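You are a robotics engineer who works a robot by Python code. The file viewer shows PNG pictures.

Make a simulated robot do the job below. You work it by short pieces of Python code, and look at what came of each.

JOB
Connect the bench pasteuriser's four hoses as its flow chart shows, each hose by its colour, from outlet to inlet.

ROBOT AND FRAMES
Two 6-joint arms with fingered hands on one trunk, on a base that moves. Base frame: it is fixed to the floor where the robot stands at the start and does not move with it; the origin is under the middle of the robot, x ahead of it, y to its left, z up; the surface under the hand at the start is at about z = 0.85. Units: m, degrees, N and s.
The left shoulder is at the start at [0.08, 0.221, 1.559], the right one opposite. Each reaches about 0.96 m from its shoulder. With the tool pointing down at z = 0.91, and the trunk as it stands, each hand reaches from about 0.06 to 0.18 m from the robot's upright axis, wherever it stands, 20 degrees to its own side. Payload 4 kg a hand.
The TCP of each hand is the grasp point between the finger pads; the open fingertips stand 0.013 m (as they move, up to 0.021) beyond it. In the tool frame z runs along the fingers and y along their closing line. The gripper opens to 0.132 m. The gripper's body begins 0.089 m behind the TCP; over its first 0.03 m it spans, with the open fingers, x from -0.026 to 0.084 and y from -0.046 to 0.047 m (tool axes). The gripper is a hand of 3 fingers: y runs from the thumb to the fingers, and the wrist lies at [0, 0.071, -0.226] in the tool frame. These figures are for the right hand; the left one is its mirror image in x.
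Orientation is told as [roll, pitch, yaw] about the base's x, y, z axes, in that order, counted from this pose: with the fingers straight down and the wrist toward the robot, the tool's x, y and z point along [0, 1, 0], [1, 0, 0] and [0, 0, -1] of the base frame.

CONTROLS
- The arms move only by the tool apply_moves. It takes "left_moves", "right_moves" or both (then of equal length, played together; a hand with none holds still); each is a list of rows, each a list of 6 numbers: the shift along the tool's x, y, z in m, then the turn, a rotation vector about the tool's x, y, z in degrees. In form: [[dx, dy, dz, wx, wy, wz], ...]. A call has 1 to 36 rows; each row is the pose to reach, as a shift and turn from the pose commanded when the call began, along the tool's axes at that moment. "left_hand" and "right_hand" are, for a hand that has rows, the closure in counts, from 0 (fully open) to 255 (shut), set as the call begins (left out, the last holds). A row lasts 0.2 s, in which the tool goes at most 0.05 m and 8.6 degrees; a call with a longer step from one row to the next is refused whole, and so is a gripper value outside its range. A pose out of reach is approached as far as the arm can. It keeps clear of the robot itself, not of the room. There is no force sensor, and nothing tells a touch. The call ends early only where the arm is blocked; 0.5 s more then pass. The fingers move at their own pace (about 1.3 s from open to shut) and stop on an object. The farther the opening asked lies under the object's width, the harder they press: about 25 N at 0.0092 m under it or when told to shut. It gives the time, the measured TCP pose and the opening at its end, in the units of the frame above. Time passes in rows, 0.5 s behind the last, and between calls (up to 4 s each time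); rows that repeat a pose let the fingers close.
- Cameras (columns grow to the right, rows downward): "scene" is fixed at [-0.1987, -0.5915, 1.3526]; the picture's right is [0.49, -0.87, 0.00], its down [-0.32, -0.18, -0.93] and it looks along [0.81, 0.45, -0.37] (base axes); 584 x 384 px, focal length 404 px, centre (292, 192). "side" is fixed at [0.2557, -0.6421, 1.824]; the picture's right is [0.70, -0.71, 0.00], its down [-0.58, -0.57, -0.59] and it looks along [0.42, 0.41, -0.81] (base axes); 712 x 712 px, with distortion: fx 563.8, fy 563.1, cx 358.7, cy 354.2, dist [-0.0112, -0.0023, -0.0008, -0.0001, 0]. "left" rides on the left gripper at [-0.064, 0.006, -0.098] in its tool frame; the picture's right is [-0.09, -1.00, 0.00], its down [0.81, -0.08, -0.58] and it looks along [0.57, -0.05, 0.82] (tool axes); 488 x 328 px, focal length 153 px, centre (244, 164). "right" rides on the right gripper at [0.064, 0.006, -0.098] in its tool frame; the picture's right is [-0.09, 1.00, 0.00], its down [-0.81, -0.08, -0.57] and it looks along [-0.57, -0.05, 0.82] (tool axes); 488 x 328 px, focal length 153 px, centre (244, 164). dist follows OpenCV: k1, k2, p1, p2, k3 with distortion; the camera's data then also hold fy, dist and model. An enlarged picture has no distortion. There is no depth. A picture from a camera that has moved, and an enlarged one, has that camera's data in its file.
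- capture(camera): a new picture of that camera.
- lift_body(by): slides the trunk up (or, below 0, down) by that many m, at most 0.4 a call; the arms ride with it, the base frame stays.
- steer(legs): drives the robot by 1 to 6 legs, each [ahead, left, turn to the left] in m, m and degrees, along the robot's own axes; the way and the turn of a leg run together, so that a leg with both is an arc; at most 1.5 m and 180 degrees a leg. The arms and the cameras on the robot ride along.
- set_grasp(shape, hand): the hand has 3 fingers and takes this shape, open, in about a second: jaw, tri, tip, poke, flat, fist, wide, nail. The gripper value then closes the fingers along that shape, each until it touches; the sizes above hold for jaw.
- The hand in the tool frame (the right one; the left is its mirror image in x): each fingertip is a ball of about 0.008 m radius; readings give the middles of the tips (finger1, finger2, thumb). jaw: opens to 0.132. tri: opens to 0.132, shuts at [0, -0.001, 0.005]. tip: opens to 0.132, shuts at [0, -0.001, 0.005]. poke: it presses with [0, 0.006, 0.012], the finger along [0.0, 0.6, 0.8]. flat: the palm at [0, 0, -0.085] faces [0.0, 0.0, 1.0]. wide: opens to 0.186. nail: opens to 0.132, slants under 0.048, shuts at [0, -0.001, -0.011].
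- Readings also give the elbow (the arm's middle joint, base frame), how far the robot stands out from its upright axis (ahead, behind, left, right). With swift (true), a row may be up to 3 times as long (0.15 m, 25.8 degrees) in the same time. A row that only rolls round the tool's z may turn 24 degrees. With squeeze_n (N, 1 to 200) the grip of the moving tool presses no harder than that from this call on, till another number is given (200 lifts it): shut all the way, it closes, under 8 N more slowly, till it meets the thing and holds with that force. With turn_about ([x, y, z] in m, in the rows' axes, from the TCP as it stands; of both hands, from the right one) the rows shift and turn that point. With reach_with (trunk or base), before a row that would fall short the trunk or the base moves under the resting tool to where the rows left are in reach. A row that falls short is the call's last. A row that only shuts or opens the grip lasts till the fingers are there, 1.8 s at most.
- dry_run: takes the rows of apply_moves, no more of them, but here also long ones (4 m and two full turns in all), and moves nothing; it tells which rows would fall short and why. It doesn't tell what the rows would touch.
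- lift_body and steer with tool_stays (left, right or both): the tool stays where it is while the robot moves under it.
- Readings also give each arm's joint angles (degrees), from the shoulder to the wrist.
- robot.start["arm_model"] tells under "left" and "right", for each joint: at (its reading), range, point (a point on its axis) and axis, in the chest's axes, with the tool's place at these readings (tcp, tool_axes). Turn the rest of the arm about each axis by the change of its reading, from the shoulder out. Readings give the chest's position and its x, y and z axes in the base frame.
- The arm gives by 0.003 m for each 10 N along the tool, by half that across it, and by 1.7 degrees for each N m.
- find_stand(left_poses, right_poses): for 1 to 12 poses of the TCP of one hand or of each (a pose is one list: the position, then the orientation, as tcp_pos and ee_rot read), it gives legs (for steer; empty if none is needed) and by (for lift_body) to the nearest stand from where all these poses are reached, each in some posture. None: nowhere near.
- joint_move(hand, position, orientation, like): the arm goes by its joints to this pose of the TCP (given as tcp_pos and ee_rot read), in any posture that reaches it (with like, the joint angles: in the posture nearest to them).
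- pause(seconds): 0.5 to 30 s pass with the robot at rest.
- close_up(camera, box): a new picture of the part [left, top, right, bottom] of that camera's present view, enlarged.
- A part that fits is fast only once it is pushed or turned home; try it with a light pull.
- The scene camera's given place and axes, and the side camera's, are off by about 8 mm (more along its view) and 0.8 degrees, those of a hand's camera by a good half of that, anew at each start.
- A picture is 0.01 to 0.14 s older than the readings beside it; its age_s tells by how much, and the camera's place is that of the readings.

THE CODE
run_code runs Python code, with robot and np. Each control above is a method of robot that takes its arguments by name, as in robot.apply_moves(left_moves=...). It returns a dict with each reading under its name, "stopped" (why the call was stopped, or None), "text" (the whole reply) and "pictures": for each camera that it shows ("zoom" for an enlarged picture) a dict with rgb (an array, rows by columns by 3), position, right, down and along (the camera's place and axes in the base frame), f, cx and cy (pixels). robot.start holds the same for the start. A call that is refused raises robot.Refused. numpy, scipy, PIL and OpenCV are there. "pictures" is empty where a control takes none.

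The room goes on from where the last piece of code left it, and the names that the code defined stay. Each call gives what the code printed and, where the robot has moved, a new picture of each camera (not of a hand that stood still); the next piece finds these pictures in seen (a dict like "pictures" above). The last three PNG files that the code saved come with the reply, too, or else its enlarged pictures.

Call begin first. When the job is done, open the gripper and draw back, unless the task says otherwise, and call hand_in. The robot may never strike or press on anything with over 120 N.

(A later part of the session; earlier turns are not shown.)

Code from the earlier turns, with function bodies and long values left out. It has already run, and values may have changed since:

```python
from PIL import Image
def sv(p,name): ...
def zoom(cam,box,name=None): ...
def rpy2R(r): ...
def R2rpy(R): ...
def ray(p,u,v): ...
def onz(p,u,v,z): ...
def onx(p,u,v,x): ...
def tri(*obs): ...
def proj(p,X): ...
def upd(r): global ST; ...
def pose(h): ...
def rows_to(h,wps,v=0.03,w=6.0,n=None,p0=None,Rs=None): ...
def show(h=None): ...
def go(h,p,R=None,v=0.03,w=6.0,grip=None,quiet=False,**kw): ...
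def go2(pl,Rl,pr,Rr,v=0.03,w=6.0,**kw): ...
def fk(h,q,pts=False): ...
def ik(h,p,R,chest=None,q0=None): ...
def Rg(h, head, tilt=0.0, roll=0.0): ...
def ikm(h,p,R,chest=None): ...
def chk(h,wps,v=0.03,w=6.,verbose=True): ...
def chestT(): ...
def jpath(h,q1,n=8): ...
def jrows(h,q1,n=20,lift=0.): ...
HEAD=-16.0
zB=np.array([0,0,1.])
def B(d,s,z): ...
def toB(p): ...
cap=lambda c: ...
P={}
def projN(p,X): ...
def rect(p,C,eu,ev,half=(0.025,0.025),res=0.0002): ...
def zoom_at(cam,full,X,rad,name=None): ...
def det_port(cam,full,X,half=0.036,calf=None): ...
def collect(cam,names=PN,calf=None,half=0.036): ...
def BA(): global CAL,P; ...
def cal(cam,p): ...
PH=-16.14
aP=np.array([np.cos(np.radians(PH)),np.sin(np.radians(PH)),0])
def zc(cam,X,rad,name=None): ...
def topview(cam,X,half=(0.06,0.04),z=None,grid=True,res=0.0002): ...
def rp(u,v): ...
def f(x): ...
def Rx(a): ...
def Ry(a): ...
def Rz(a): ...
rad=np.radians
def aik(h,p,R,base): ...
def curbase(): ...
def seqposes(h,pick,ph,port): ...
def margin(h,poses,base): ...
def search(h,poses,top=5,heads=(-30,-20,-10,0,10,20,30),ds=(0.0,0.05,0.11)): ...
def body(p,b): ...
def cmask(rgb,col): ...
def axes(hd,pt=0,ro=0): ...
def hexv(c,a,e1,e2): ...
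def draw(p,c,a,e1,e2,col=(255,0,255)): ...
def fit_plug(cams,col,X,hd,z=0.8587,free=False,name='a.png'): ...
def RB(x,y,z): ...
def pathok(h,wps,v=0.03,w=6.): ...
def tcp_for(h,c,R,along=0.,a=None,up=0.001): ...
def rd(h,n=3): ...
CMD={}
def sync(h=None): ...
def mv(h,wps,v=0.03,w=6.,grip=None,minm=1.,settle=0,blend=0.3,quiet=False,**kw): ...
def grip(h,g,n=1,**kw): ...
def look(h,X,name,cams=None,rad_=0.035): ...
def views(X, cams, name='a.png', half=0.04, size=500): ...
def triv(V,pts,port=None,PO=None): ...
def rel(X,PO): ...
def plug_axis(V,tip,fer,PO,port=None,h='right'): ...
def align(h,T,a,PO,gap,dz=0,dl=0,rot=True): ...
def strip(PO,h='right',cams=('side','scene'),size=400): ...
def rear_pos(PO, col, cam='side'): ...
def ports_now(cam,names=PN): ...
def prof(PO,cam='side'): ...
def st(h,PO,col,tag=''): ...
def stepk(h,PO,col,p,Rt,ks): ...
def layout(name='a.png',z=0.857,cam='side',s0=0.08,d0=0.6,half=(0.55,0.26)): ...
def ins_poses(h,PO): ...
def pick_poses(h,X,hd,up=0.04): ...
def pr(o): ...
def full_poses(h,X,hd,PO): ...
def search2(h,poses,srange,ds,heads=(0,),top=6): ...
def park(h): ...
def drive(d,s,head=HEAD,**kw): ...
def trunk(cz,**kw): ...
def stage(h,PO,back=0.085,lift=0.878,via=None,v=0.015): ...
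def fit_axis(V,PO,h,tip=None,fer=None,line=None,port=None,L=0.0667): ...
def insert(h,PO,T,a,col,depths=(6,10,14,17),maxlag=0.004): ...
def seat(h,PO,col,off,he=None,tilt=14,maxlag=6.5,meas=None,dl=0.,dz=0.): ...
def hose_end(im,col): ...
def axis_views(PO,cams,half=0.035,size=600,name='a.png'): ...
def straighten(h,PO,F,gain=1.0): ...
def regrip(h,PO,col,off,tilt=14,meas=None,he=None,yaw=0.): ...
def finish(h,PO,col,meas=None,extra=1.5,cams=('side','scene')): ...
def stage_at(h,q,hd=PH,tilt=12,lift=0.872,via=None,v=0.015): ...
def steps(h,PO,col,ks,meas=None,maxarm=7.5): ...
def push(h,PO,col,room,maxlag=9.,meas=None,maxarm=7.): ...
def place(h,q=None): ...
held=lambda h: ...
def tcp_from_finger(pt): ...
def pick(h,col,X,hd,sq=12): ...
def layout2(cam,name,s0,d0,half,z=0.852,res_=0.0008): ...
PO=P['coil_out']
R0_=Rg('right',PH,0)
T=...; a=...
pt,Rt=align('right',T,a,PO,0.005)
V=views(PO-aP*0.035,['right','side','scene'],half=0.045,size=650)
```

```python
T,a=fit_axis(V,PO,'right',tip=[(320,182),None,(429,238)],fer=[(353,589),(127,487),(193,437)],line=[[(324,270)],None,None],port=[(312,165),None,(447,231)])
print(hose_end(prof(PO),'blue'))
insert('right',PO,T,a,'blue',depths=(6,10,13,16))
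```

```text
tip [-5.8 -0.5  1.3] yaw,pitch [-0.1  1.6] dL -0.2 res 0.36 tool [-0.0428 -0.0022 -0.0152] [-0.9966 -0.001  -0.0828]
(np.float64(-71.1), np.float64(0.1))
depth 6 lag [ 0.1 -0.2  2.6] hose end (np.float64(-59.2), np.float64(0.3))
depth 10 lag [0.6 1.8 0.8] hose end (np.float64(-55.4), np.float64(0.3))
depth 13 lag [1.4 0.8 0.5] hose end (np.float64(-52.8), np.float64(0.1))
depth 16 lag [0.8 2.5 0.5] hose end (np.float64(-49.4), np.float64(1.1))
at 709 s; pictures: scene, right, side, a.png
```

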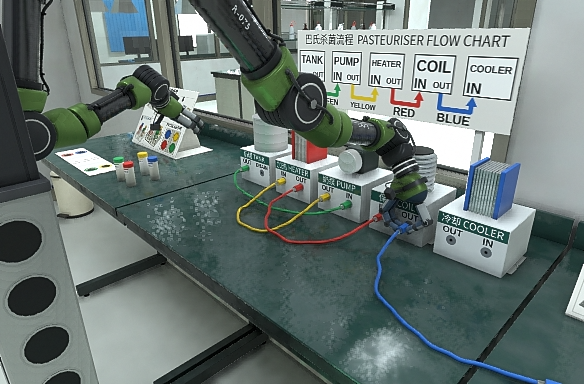

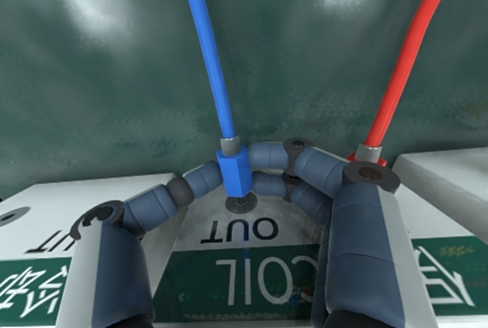

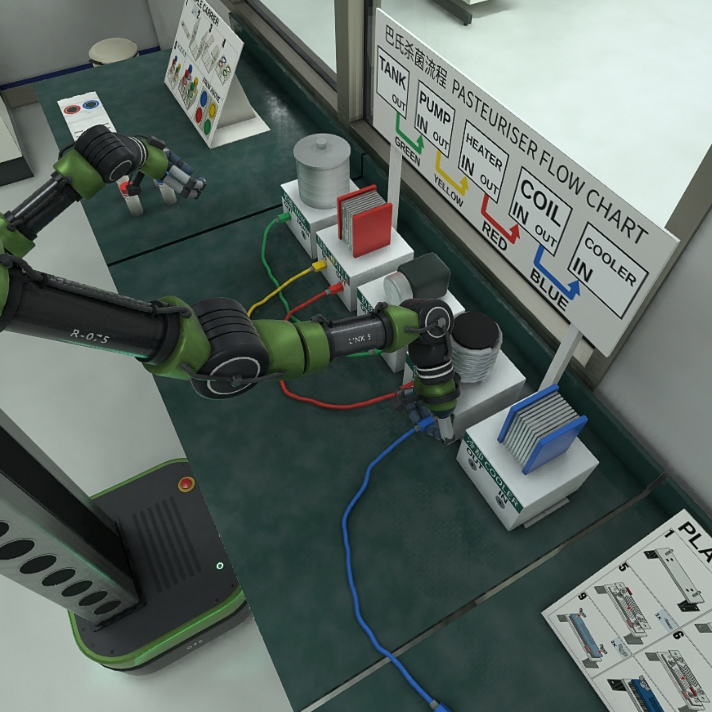

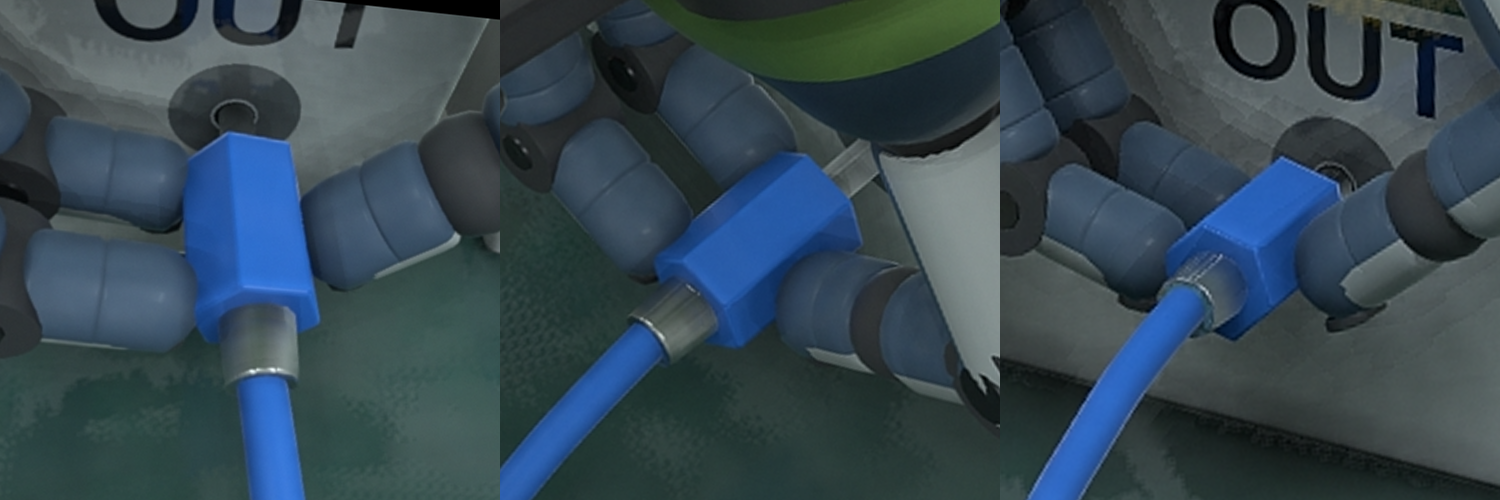

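```python
room=regrip('right',PO,'blue',-4,tilt=7);print('room',room)
e=hose_end(prof(PO),'blue')
if e and e[0]>-53: he=push('right',PO,'blue',room)
V=axis_views(PO,['right','side','scene'])
```

```text
grip 203 0.0248 [[0.0115, 0.0193, -0.011], [-0.0117, 0.0197, -0.0113], [0.0002, -0.0217, -0.0127]]
right B [ 0.7832 -0.1724  0.8871] err mm [ 0.7 -0.1 -1.3] deg [ 0.1 -0.   0.1] open 0.0263 margin 37
grip 255 0.0153 [[0.0119, 0.0146, -0.0124], [-0.0122, 0.0147, -0.0107], [-0.0003, -0.0153, -0.013]]
he -49.4 now (np.float64(-49.8), np.float64(-0.8))
room 10.099999999999998
start -49.7 lag0 -0.5
1.5 hose end -50.0 -0.3 lag 1.8 arm [ 0.8 -1.9  1.2] 0.0151
3.0 hose end -49.1 0.2 lag 2.4 arm [ 2.4 -0.4  0.9] 0.0151
4.5 hose end -48.6 1.0 lag 3.4 arm [ 3.6 -0.4  1.2] 0.0151
6.0 hose end -48.0 0.3 lag 4.3 arm [ 3.  -0.5  1.7] 0.0151
7.5 hose end -47.1 0.5 lag 4.9 arm [ 4.9 -0.2  0.5] 0.015
9.0 hose end -47.2 0.6 lag 6.5 arm [ 6.  -0.2  0.9] 0.015
9.8 hose end -46.7 1.0 lag 6.8 arm [ 6.2 -0.4  1.6] 0.015
10.6 hose end -46.5 0.9 lag 7.4 arm [ 6.9 -0.4  1.6] 0.015
11.4 hose end -43.0 0.1 lag 4.7 arm [ 3.5 -0.2  1.4] 0.015
12.9 hose end -41.6 0.3 lag 4.8 arm [4.8 0.1 1.9] 0.015
14.4 hose end -41.0 0.4 lag 5.7 arm [5.4 0.  1.6] 0.015
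15.2 hose end -39.7 0.7 lag 5.2 arm [ 3.9 -0.5  2.5] 0.015
at 720 s; pictures: scene, right, side, a.png
```

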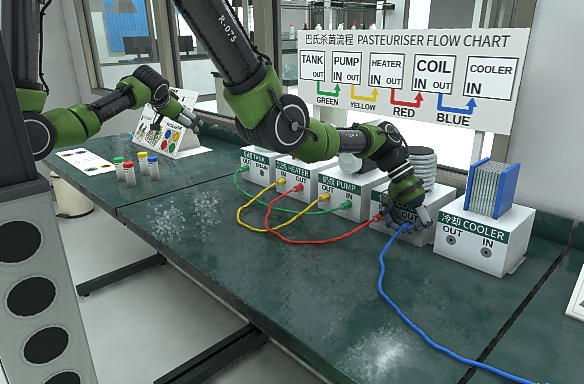

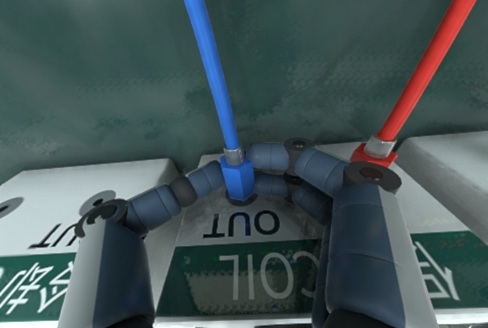

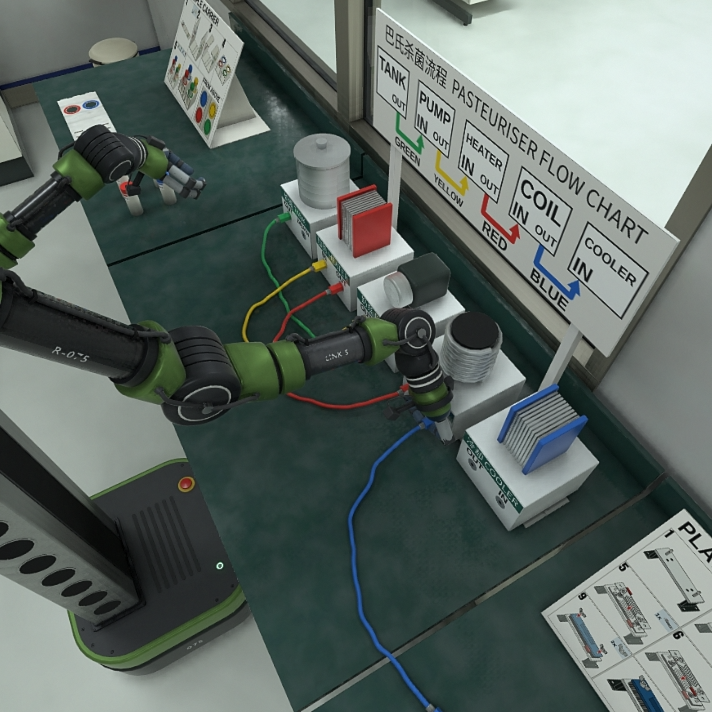

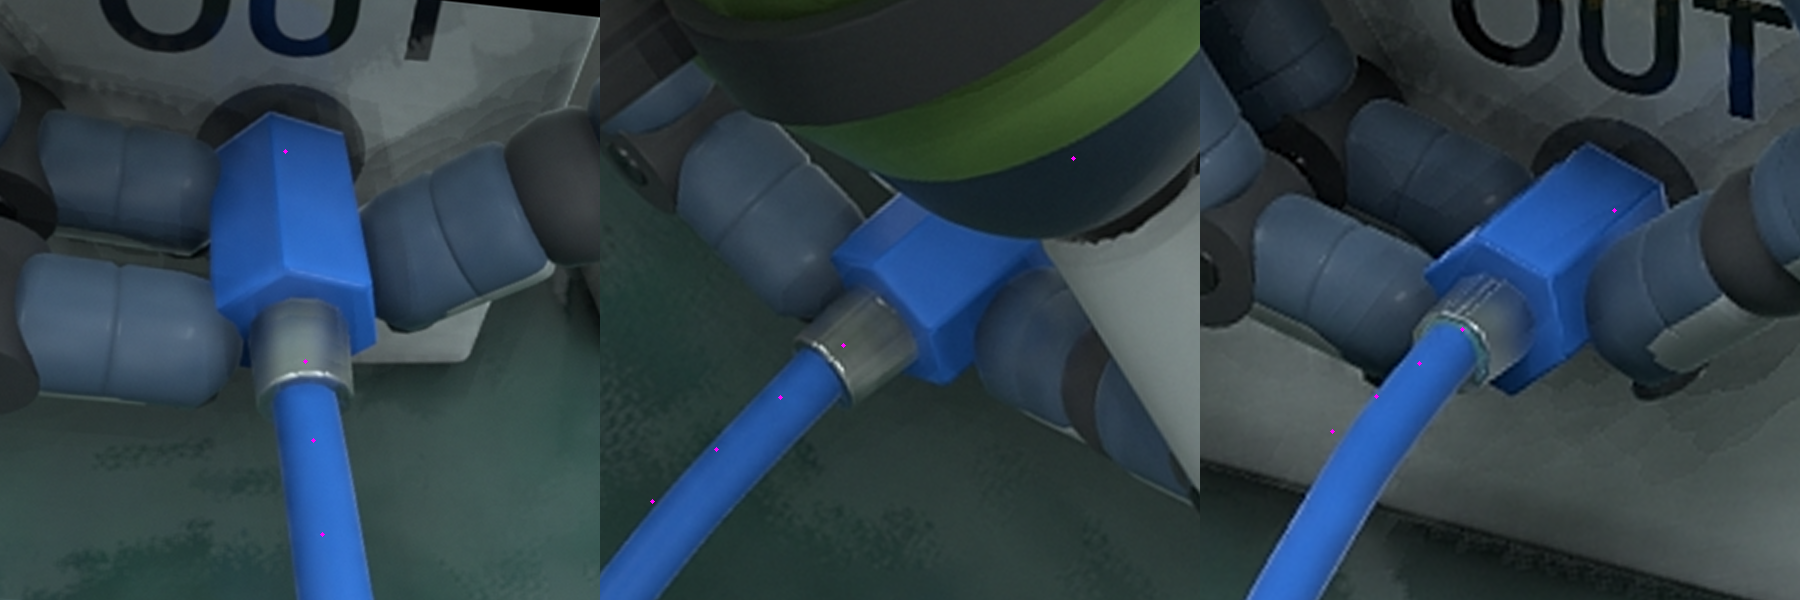

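```python
room=regrip('right',PO,'blue',-8.5,tilt=11);print('room',room)
he=push('right',PO,'blue',room)
if he>-37.6: finish('right',PO,'blue')
else: V=axis_views(PO,['right','side','scene'])
```

```text
grip 203 0.0284 [[0.0114, 0.021, -0.0112], [-0.0121, 0.024, -0.0112], [0.0005, -0.0226, -0.0118]]
right B [ 0.7884 -0.1714  0.8867] err mm [-0.1  0.9 -1.8] deg [-0.1  0.1 -0.2] open 0.0266 margin 39
grip 255 0.0132 [[0.0125, 0.0124, -0.0109], [-0.0118, 0.0153, -0.0102], [-0.0001, -0.0136, -0.0128]]
he -39.7 now (np.float64(-39.4), np.float64(-0.6))
room 4.900000000000002
start -39.4 lag0 0.6
1.5 hose end -39.4 -0.7 lag 2.1 arm [ 2.2 -0.3  2.1] 0.0128
3.0 hose end -39.6 -0.6 lag 3.8 arm [ 3.5 -0.4  2.6] 0.0128
4.5 hose end -39.0 -0.5 lag 4.7 arm [2.7 0.7 1.2] 0.0128
6.0 hose end -38.1 -0.6 lag 5.3 arm [4.2 0.6 2.2] 0.0128
7.5 hose end -36.8 -0.9 lag 5.5 arm [4.4 0.4 1.3] 0.0128
1.5 (np.float64(-36.8), np.float64(-0.8)) [5.8 0.4 1.3]
-4.4 (np.float64(-36.7), np.float64(-1.0)) [0.2 0.4 1.1]
-5.6 (np.float64(-36.4), np.float64(-0.8)) [-0.  -0.1  2.2]
-2.4 (np.float64(-36.3), np.float64(-0.6)) [3.  0.1 2.1]
-4.4 (np.float64(-36.2), np.float64(-0.7)) [1.1 0.1 1.7]
grip 198 0.0302 [[0.012, 0.0231, -0.0109], [-0.0129, 0.0236, -0.0111], [0.0001, -0.0235, -0.0124]]
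right B [ 0.7308 -0.1722  0.9487] err mm [-0.8 -0.1  0.2] deg [-0.1  0.2 -0.1] open 0.0302 margin 30
free (np.float64(-68.2), np.float64(4.2))
at 737 s; pictures: scene, right, side, a.png
```

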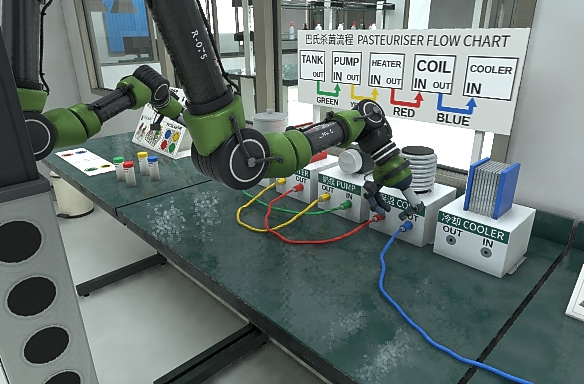

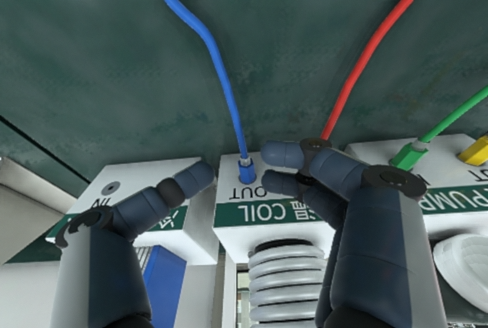

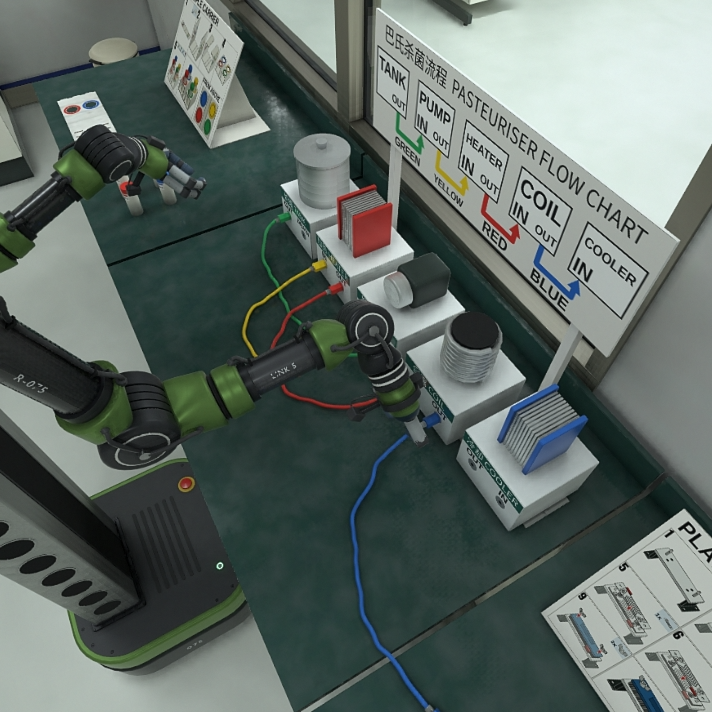

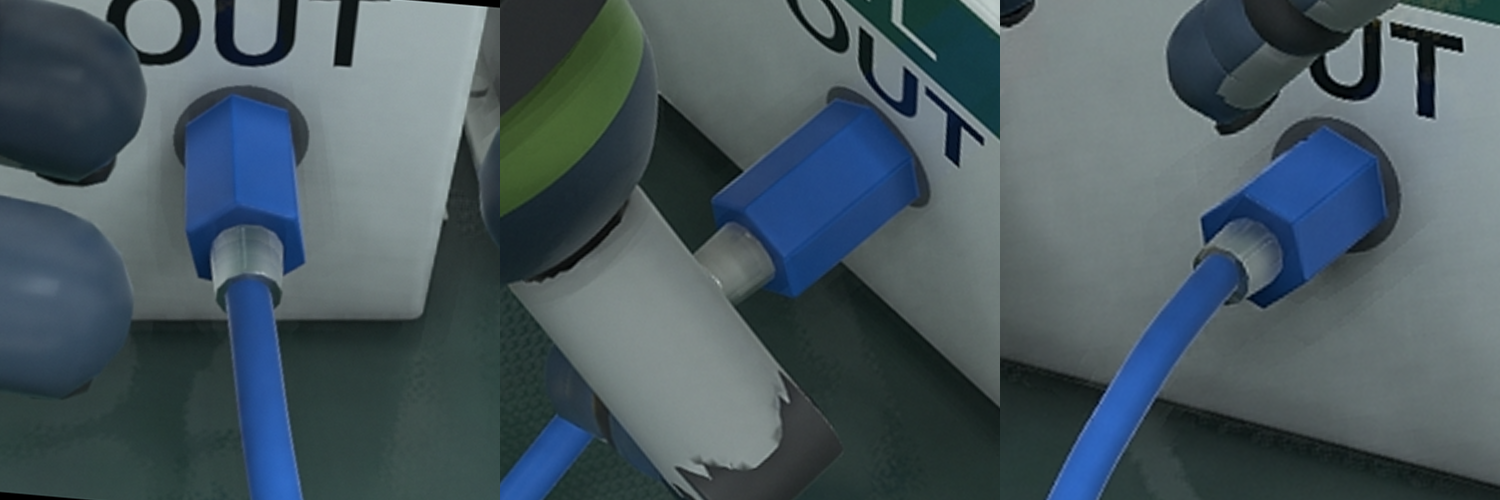

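```python
p,Rt=CMD['right']
mv('right',[(p+zB*0.05-aP*0.04,Rt)],v=0.03)
print(hose_end(prof(PO),'blue'))
for q,hr,tl in [(B(0.55,-0.40,1.0),-15,10),(B(0.52,-0.42,1.0),-20,10),(B(0.52,-0.45,1.0),-20,15),(B(0.50,-0.45,1.0),-10,15)]:
    print(margin('right',[(q,Rg('right',HEAD+hr,tl))],curbase()))
mv('right',[(B(0.52,-0.44,1.0),Rg('right',HEAD-18,12))],v=0.03,settle=1)
layout2('right','a.png',-0.55,0.6,(0.4,0.27),z=0.857)
```

```text
right B [ 0.692  -0.1724  0.9969] err mm [ 0.7 -0.4 -1.7] deg [-0.1 -0.2 -0.2] open 0.0302 margin 22
(np.float64(-36.4), np.float64(-0.2))
32.7563656403332
32.40518310683875
38.82797178764986
37.3365932639054
right B [ 0.5186 -0.4423  0.999 ] err mm [-1.4 -2.3 -1. ] deg [ 0.2 -0.2 -0. ] open 0.0301 margin 23
at 741 s; pictures: scene, right, side, a.png
```

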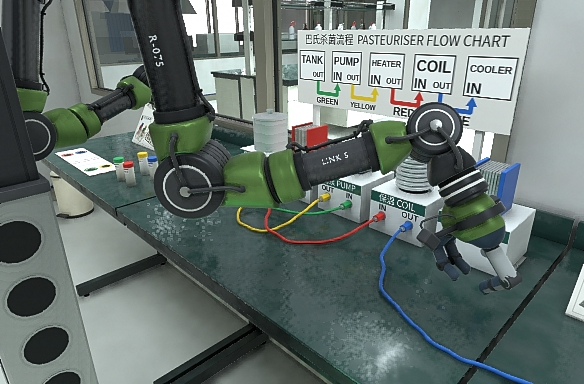

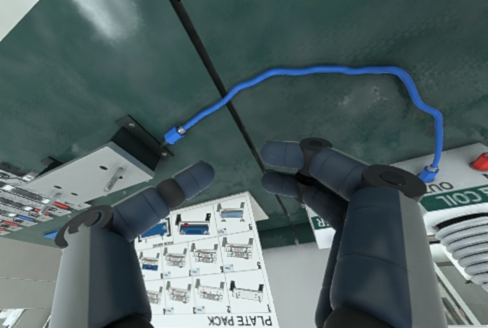

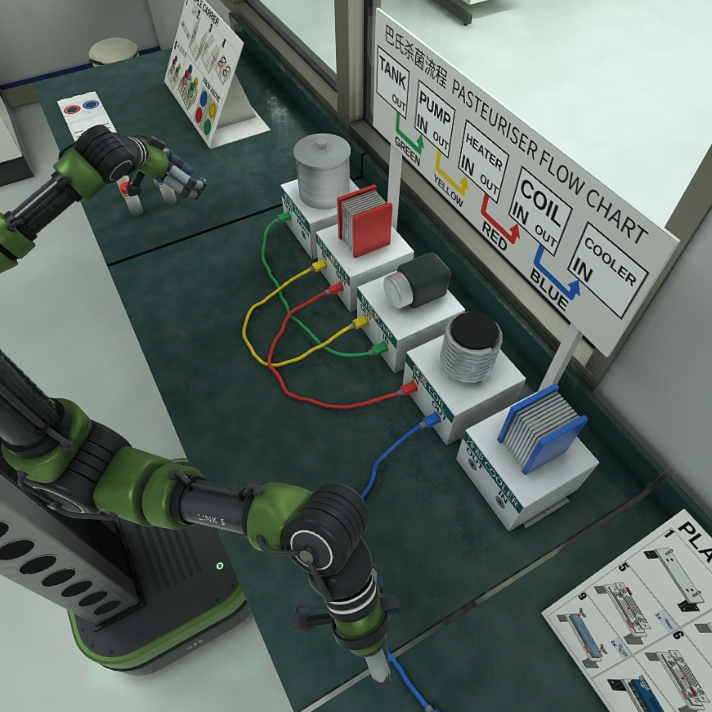

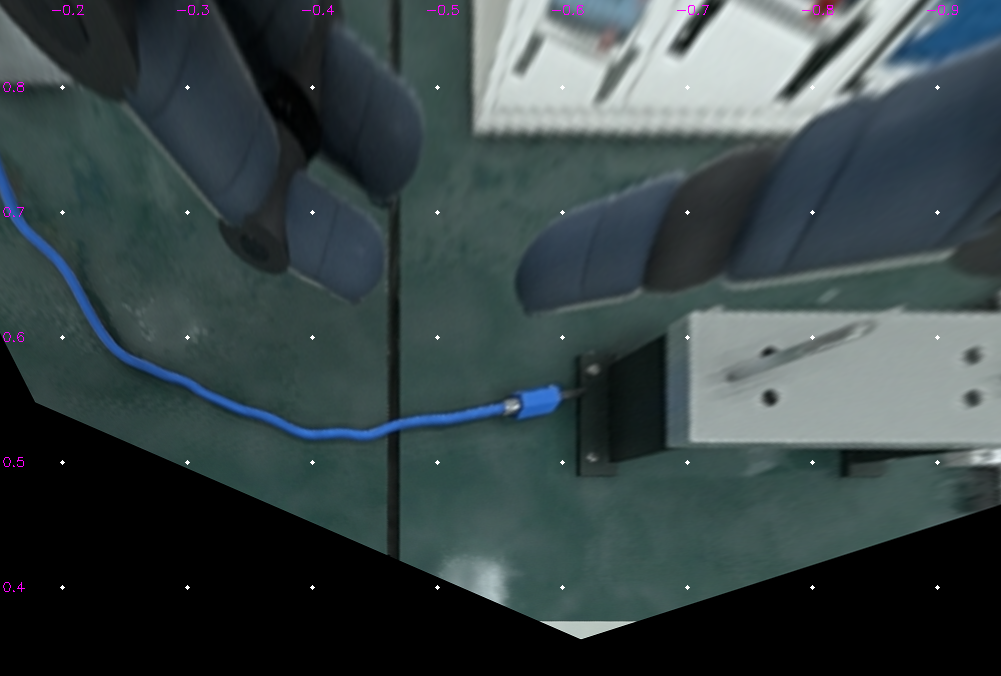

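```python
Xb,hb=fit_plug(['right'],'blue',B(0.548,-0.578,0.8587),HEAD-80,name='b.png')
PO=P['cool_in']
print('right pick');search2('right',pick_poses('right',Xb,hb,0.06),np.arange(-0.3,0.21,0.05),(0.05,0.10,0.16),heads=(0,-20,-40),top=12)
print('left pick');search2('left',pick_poses('left',Xb,hb,0.06),np.arange(-0.45,-0.19,0.05),(0.05,0.10),heads=(0,-20),top=8)
z_=robot.close_up(camera='right',box=[40,90,220,220])
Image.fromarray(z_['pictures']['zoom']['rgb'][::-1,::-1]).save('a.png')
```

```text
blue B [ 0.5487 -0.5741  0.8587] head,pitch,roll [-94.1065  -0.0153   0.4383] rms mm 0.45
right pick
[(9.2, 0.16, -0.05, 0.0, 1.58), (7.8, 0.16, 0.15, 0.0, 1.42), (7.4, 0.16, -0.0, 0.0, 1.54), (7.4, 0.1, -0.1, 0.0, 1.58), (6.5, 0.16, 0.1, 0.0, 1.46), (6.4, 0.16, 0.05, 0.0, 1.5), (5.0, 0.16, -0.05, -20.0, 1.54), (4.9, 0.16, -0.1, 0.0, 1.58), (4.8, 0.1, -0.05, 0.0, 1.54), (4.1, 0.1, 0.1, 0.0, 1.42), (3.6, 0.16, -0.15, -20.0, 1.58), (3.4, 0.16, -0.0, -20.0, 1.5)]
left pick
[(45.2, 0.1, -0.45, -20.0, 1.58), (43.8, 0.05, -0.45, -20.0, 1.54), (39.7, 0.1, -0.45, -20.0, 1.54), (39.6, 0.05, -0.4, -20.0, 1.54), (39.3, 0.1, -0.45, 0.0, 1.5), (39.2, 0.05, -0.45, 0.0, 1.5), (38.5, 0.1, -0.4, -20.0, 1.54), (38.4, 0.1, -0.45, 0.0, 1.54)]
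at 741 s; pictures: b.png, a.png
```

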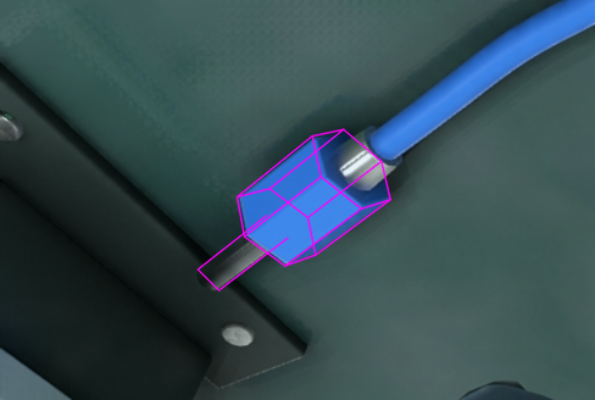

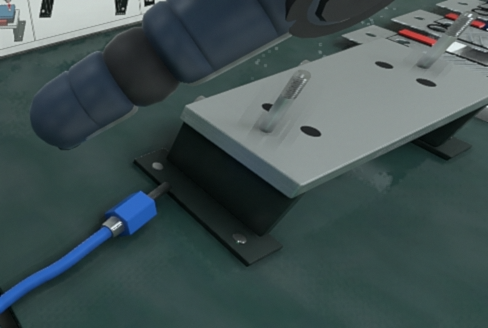

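```python
carry=[(B(0.57,-0.54,0.875),Rg('right',HEAD-60,0)),(B(0.63,-0.46,0.88),Rg('right',HEAD-30,0)),(B(0.70,-0.385,0.888),Rg('right',HEAD-5,0))]
o=[]
for d in (0.14,0.17):
  for s in (-0.08,-0.05,-0.02,0.01,0.04,0.08):
    for dh in (0,15):
      for cz in (1.50,1.52,1.54,1.56,1.58):
        b=B(d,s,0);bb=(b[0],b[1],HEAD+dh,cz)
        m1=margin('right',pick_poses('right',Xb,hb,0.04),bb)
        if m1>5: o.append((round(m1,1),d,s,dh,cz,round(margin('right',carry,bb)),round(margin('right',ins_poses('right',PO),bb))))
o.sort(reverse=True)
for x in o[:20]:print(x)
print([ (j['at'],j['range']) for j in robot.start['arm_model']['right']['joints']] if 'joints' in robot.start['arm_model']['right'] else robot.start['arm_model']['right'].keys())
```

```text
(np.float64(17.3), 0.17, -0.02, 15, 1.58, 24, 39)
(np.float64(16.9), 0.17, 0.01, 15, 1.56, 24, 41)
(np.float64(16.8), 0.17, 0.04, 15, 1.54, 24, 41)
(np.float64(15.8), 0.14, -0.02, 15, 1.58, 24, 30)
(np.float64(15.6), 0.17, -0.02, 0, 1.58, 22, 21)
(np.float64(15.1), 0.17, 0.01, 0, 1.56, 22, 27)
(np.float64(15.0), 0.17, 0.08, 15, 1.5, 22, 39)
(np.float64(14.9), 0.17, 0.01, 15, 1.58, 27, 37)
(np.float64(14.8), 0.14, 0.01, 15, 1.56, 24, 34)
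(np.float64(14.7), 0.17, 0.08, 15, 1.52, 25, 42)
(np.float64(14.6), 0.14, -0.05, 15, 1.58, 22, 31)
(np.float64(14.5), 0.17, -0.05, 15, 1.58, 22, 39)
(np.float64(14.1), 0.17, 0.04, 0, 1.54, 22, 31)
(np.float64(14.1), 0.14, -0.02, 15, 1.56, 21, 36)
(np.float64(13.9), 0.17, -0.02, 15, 1.56, 21, 39)
(np.float64(13.9), 0.14, 0.04, 15, 1.52, 21, 39)
(np.float64(13.8), 0.14, 0.01, 15, 1.54, 21, 40)
(np.float64(13.6), 0.17, 0.01, 15, 1.54, 21, 38)
(np.float64(13.5), 0.17, 0.04, 15, 1.52, 21, 38)
(np.float64(13.2), 0.14, 0.08, 15, 1.5, 22, 40)
dict_keys(['at', 'range', 'point', 'axis', 'slides', 'tcp', 'tool_axes'])
at 741 s; pictures: none, as the robot has not moved
```

```python
mv('right',[(B(0.53,-0.33,1.0),Rg('right',HEAD-18,12))],v=0.03)
drive(0.168,0.02)
trunk(1.55)
print(toB(CMD['right'][0]),toB(CMD['left'][0]),margin('right',pick_poses('right',Xb,hb,0.05),curbase()))
ub=np.array([np.cos(rad(hb)),np.sin(rad(hb)),0])
mv('right',[(B(0.54,-0.47,0.95),Rg('right',HEAD-50,5)),(np.array([Xb[0],Xb[1],0.905])-ub*0.03,Rg('right',hb,0))],v=0.02,w=6,grip=188,settle=1)
Xb,hb=fit_plug(['right'],'blue',Xb,hb)
```

```text
right B [ 0.5288 -0.3274  1.0008] err mm [-1.2  2.6  0.8] deg [-0.  -0.1 -0.1] open 0.0301 margin 28
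base [0.1705 0.0209 0.    ] -16.2
chest z 1.5504
[ 0.5382 -0.4434  1.0194] [0.6291 0.3685 1.0918] 12.8188615766568
right B [ 0.5417 -0.544   0.904 ] err mm [-0.7  0.7 -1. ] deg [ 0.3  0.2 -0.2] open 0.0341 margin 8
blue B [ 0.5489 -0.5754  0.8587] head,pitch,roll [-94.8452  -0.0066  -0.2585] rms mm 0.32
at 749 s; pictures: scene, right, left, side, a.png
```

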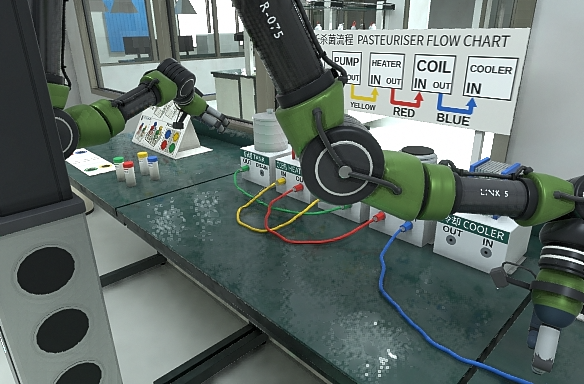

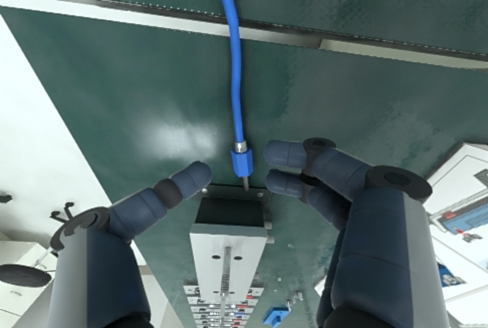

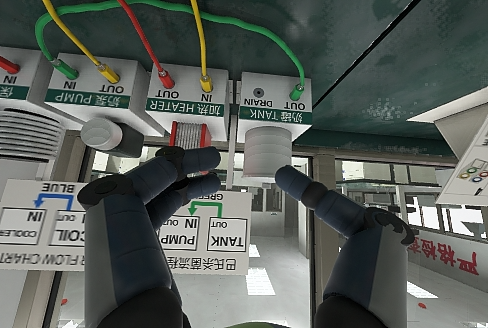

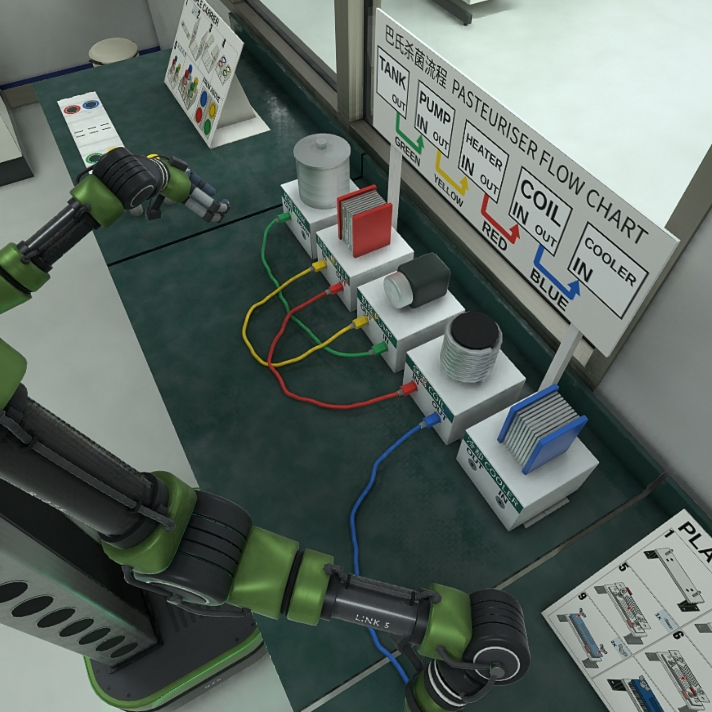

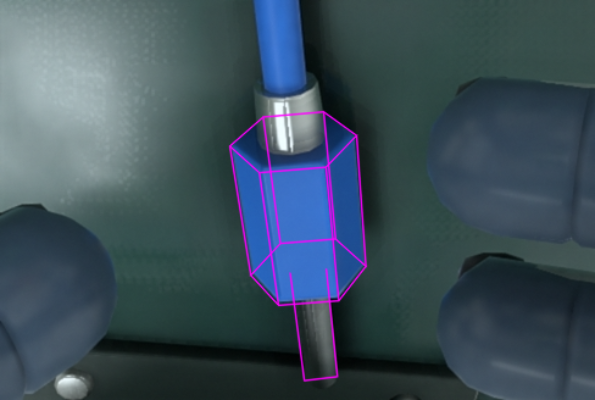

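```python
def tri2(ps,us):
    A=np.zeros((3,3));b=np.zeros(3)
    for p,u in zip(ps,us):
        d=np.array(p['along'])+np.array(p['right'])*(u[0]-p['cx'])/p['f']+np.array(p['down'])*(u[1]-p['cy'])/p['f'];d/=np.linalg.norm(d)
        M=np.eye(3)-np.outer(d,d);A+=M;b+=M@np.array(p['position'])
    return np.linalg.solve(A,b)
p1=z_['pictures']['zoom'];p2=seen['right']
for n,u1,u2 in [('near corner',(190,133),(191,233)),('far corner',(302,223),(267,237)),('stud base',(222,200),(228,249)),('stud tip',(186,253),(226,292))]:
    print(n,toB(tri2([p1,p2],[u1,u2])))
z2=robot.close_up(camera='right',box=[150,180,300,328])
```

```text
near corner [ 0.4958 -0.6385  0.9095]
far corner [ 0.5801 -0.6427  0.9093]
stud base [ 0.5375 -0.6636  0.9142]
stud tip [ 0.5391 -0.6669  0.9527]
at 749 s; pictures: 2087_zoom.png
```

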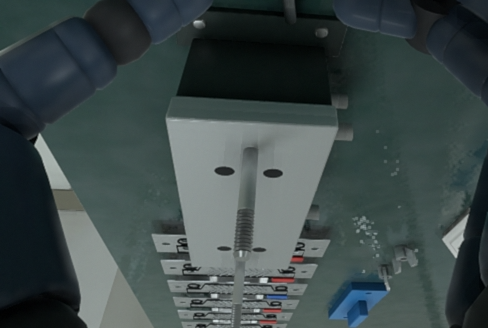

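```python
t,R,hd=pick('right','blue',Xb,hb)
print(held('right'))
```

```text
right B [ 0.5475 -0.5743  0.8793] err mm [-1.4  1.1 -0.7] deg [-0.2 -0.2  0. ] open 0.0341 margin 12
blue B [ 0.5481 -0.5752  0.8587] head,pitch,roll [-94.9     -0.0022  -0.1248] rms mm 0.23
right B [ 0.5497 -0.5744  0.8523] err mm [0.7 1.5 0.3] deg [-0.2 -0.2  0.1] open 0.0341 margin 17
blue B [ 0.5468 -0.5761  0.8587] head,pitch,roll [-95.0947   0.0086  -0.2764] rms mm 0.24
off in tool [-1.1 -3.2 -0. ]
blue B [ 0.5472 -0.5752  0.8587] head,pitch,roll [-95.3027  -0.0124  -0.0631] rms mm 0.31
off in tool [ 2.1  0.7 -0. ]
right B [ 0.5454 -0.5738  0.8476] err mm [-1.1  1.6  1.1] deg [-0.3 -0.2  0.1] open 0.0347 margin 17
grip 255 0.018 [[0.012, 0.0157, -0.0111], [-0.0116, 0.0157, -0.011], [-0.0001, -0.019, -0.0126]]
right B [ 0.5473 -0.5743  0.8593] err mm [0.8 1.2 0.8] deg [-0.3 -0.3  0.1] open 0.0162 margin 20
grip 255 0.0161 [[0.0129, 0.016, -0.0112], [-0.0121, 0.0157, -0.0111], [0.0, -0.0169, -0.012]]
0.0161 [[0.0129, 0.016, -0.0112], [-0.0121, 0.0157, -0.0111], [0.0, -0.0169, -0.012]]
True
at 760 s; pictures: scene, right, side, b.png, a.png
```

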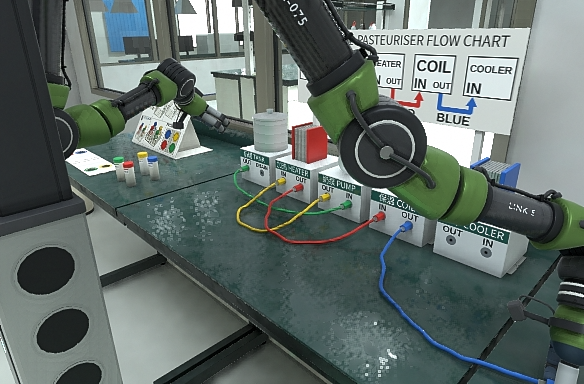

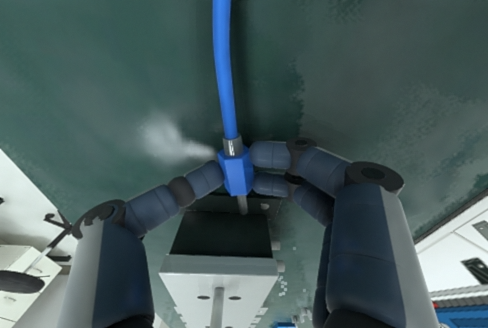

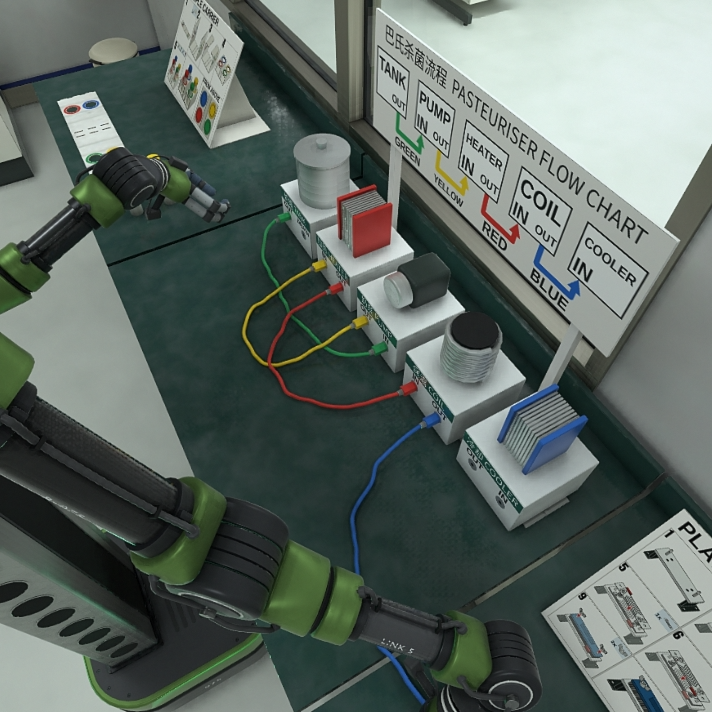

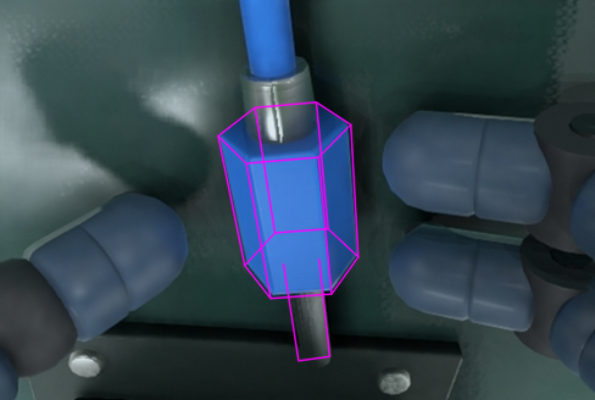

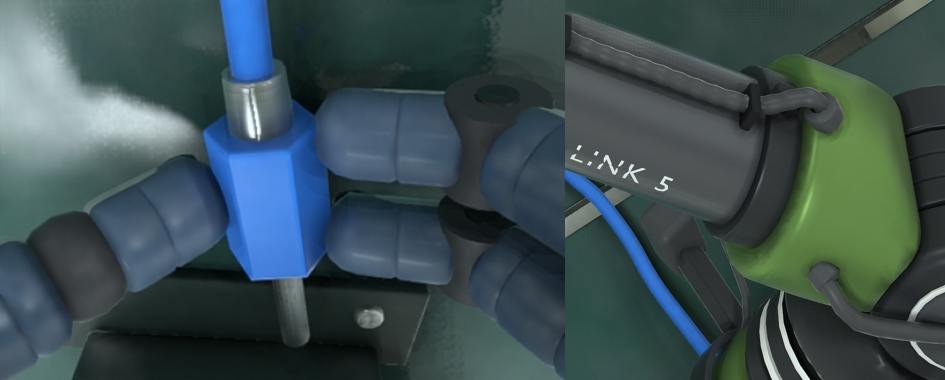

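```python
mv('right',[(t+zB*0.025,R),(B(0.575,-0.535,0.878),Rg('right',HEAD-68,0)),(B(0.63,-0.47,0.883),Rg('right',HEAD-36,0)),(B(0.68,-0.405,0.887),Rg('right',HEAD-12,0))],v=0.011,w=3.5,settle=1)
print(held('right'))
layout('a.png',s0=-0.1,half=(0.58,0.27))
```

```text
right B [ 0.6802 -0.4052  0.8871] err mm [ 0.2 -0.2  0.1] deg [0.1 0.1 0. ] open 0.0161 margin 17
True
at 766 s; pictures: scene, right, side, a.png
```

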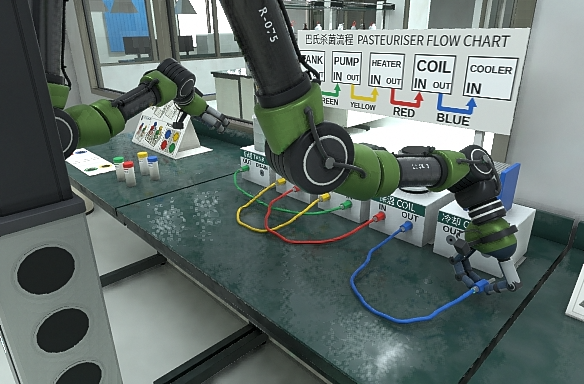

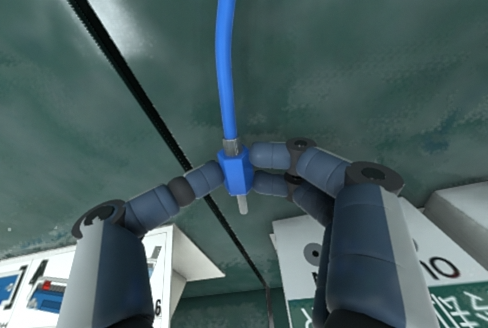

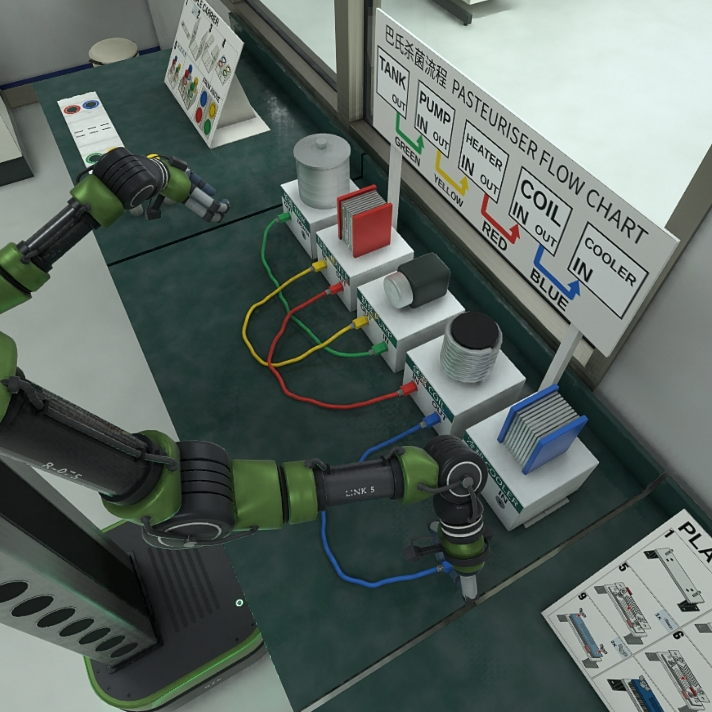

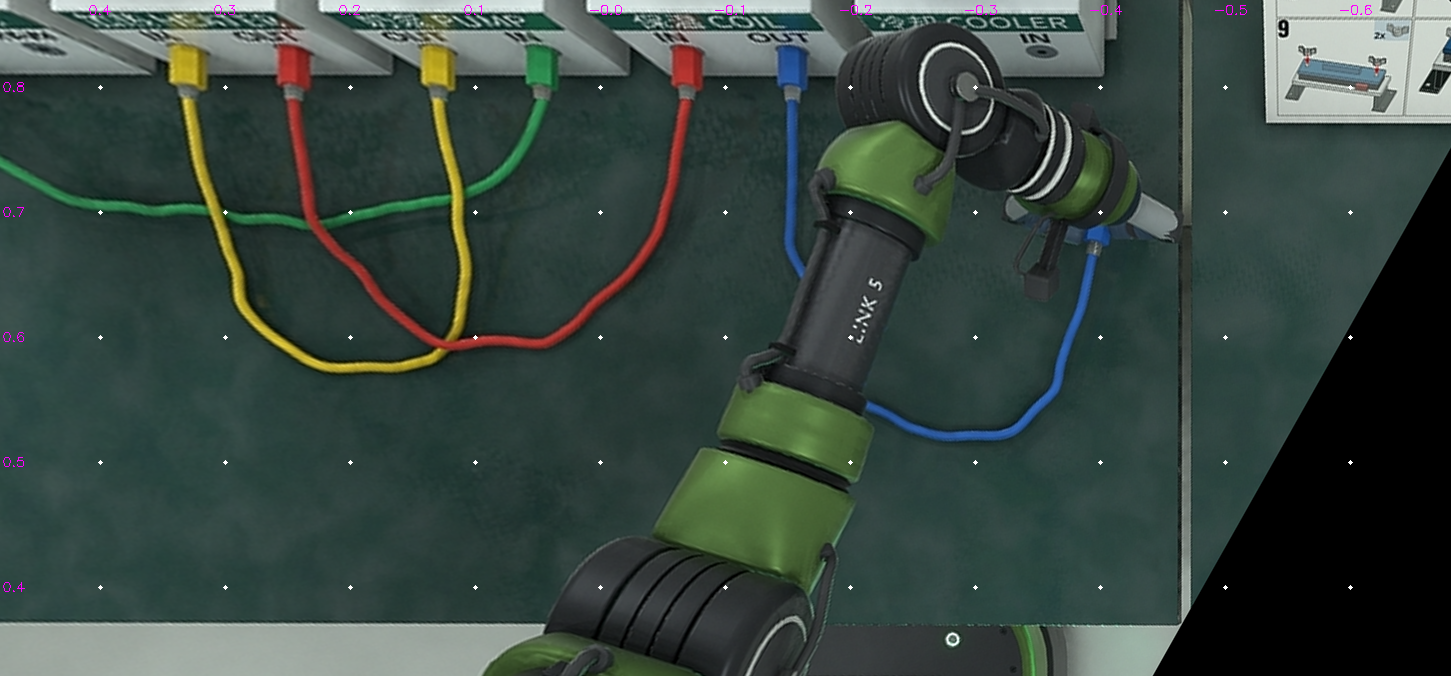

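```python
ps=[cal('side',cap('side')),cal('scene',cap('scene'))]
print('cooler',toB(tri2(ps,[(530,458),(504,174)])),toB(tri2(ps,[(525,473),(497,220)])))
print('heater',toB(tri2(ps,[(352,216),(305,128)])),toB(tri2(ps,[(356,258),(307,164)])))
print(margin('right',ins_poses('right',PO),curbase()))
R0_=Rg('right',PH,0)
mv('right',[(B(0.72,-0.372,0.888),R0_),(PO-aP*0.064-zB*0.012,R0_)],v=0.01,w=3.5,settle=1)
print(held('right'))
V=views(PO-aP*0.045,['right','side','scene'],half=0.055,size=600)
```

```text
cooler [ 0.8127 -0.368   1.0828] [ 0.851  -0.3578  0.9644]
heater [0.8444 0.2194 1.0793] [0.8514 0.2163 0.9636]
30.132514030468002
right B [ 0.7469 -0.3634  0.8879] err mm [-0.1 -0.8 -0.3] deg [-0.1 -0.2  0. ] open 0.0161 margin 35
True
at 769 s; pictures: scene, right, side, a.png
```

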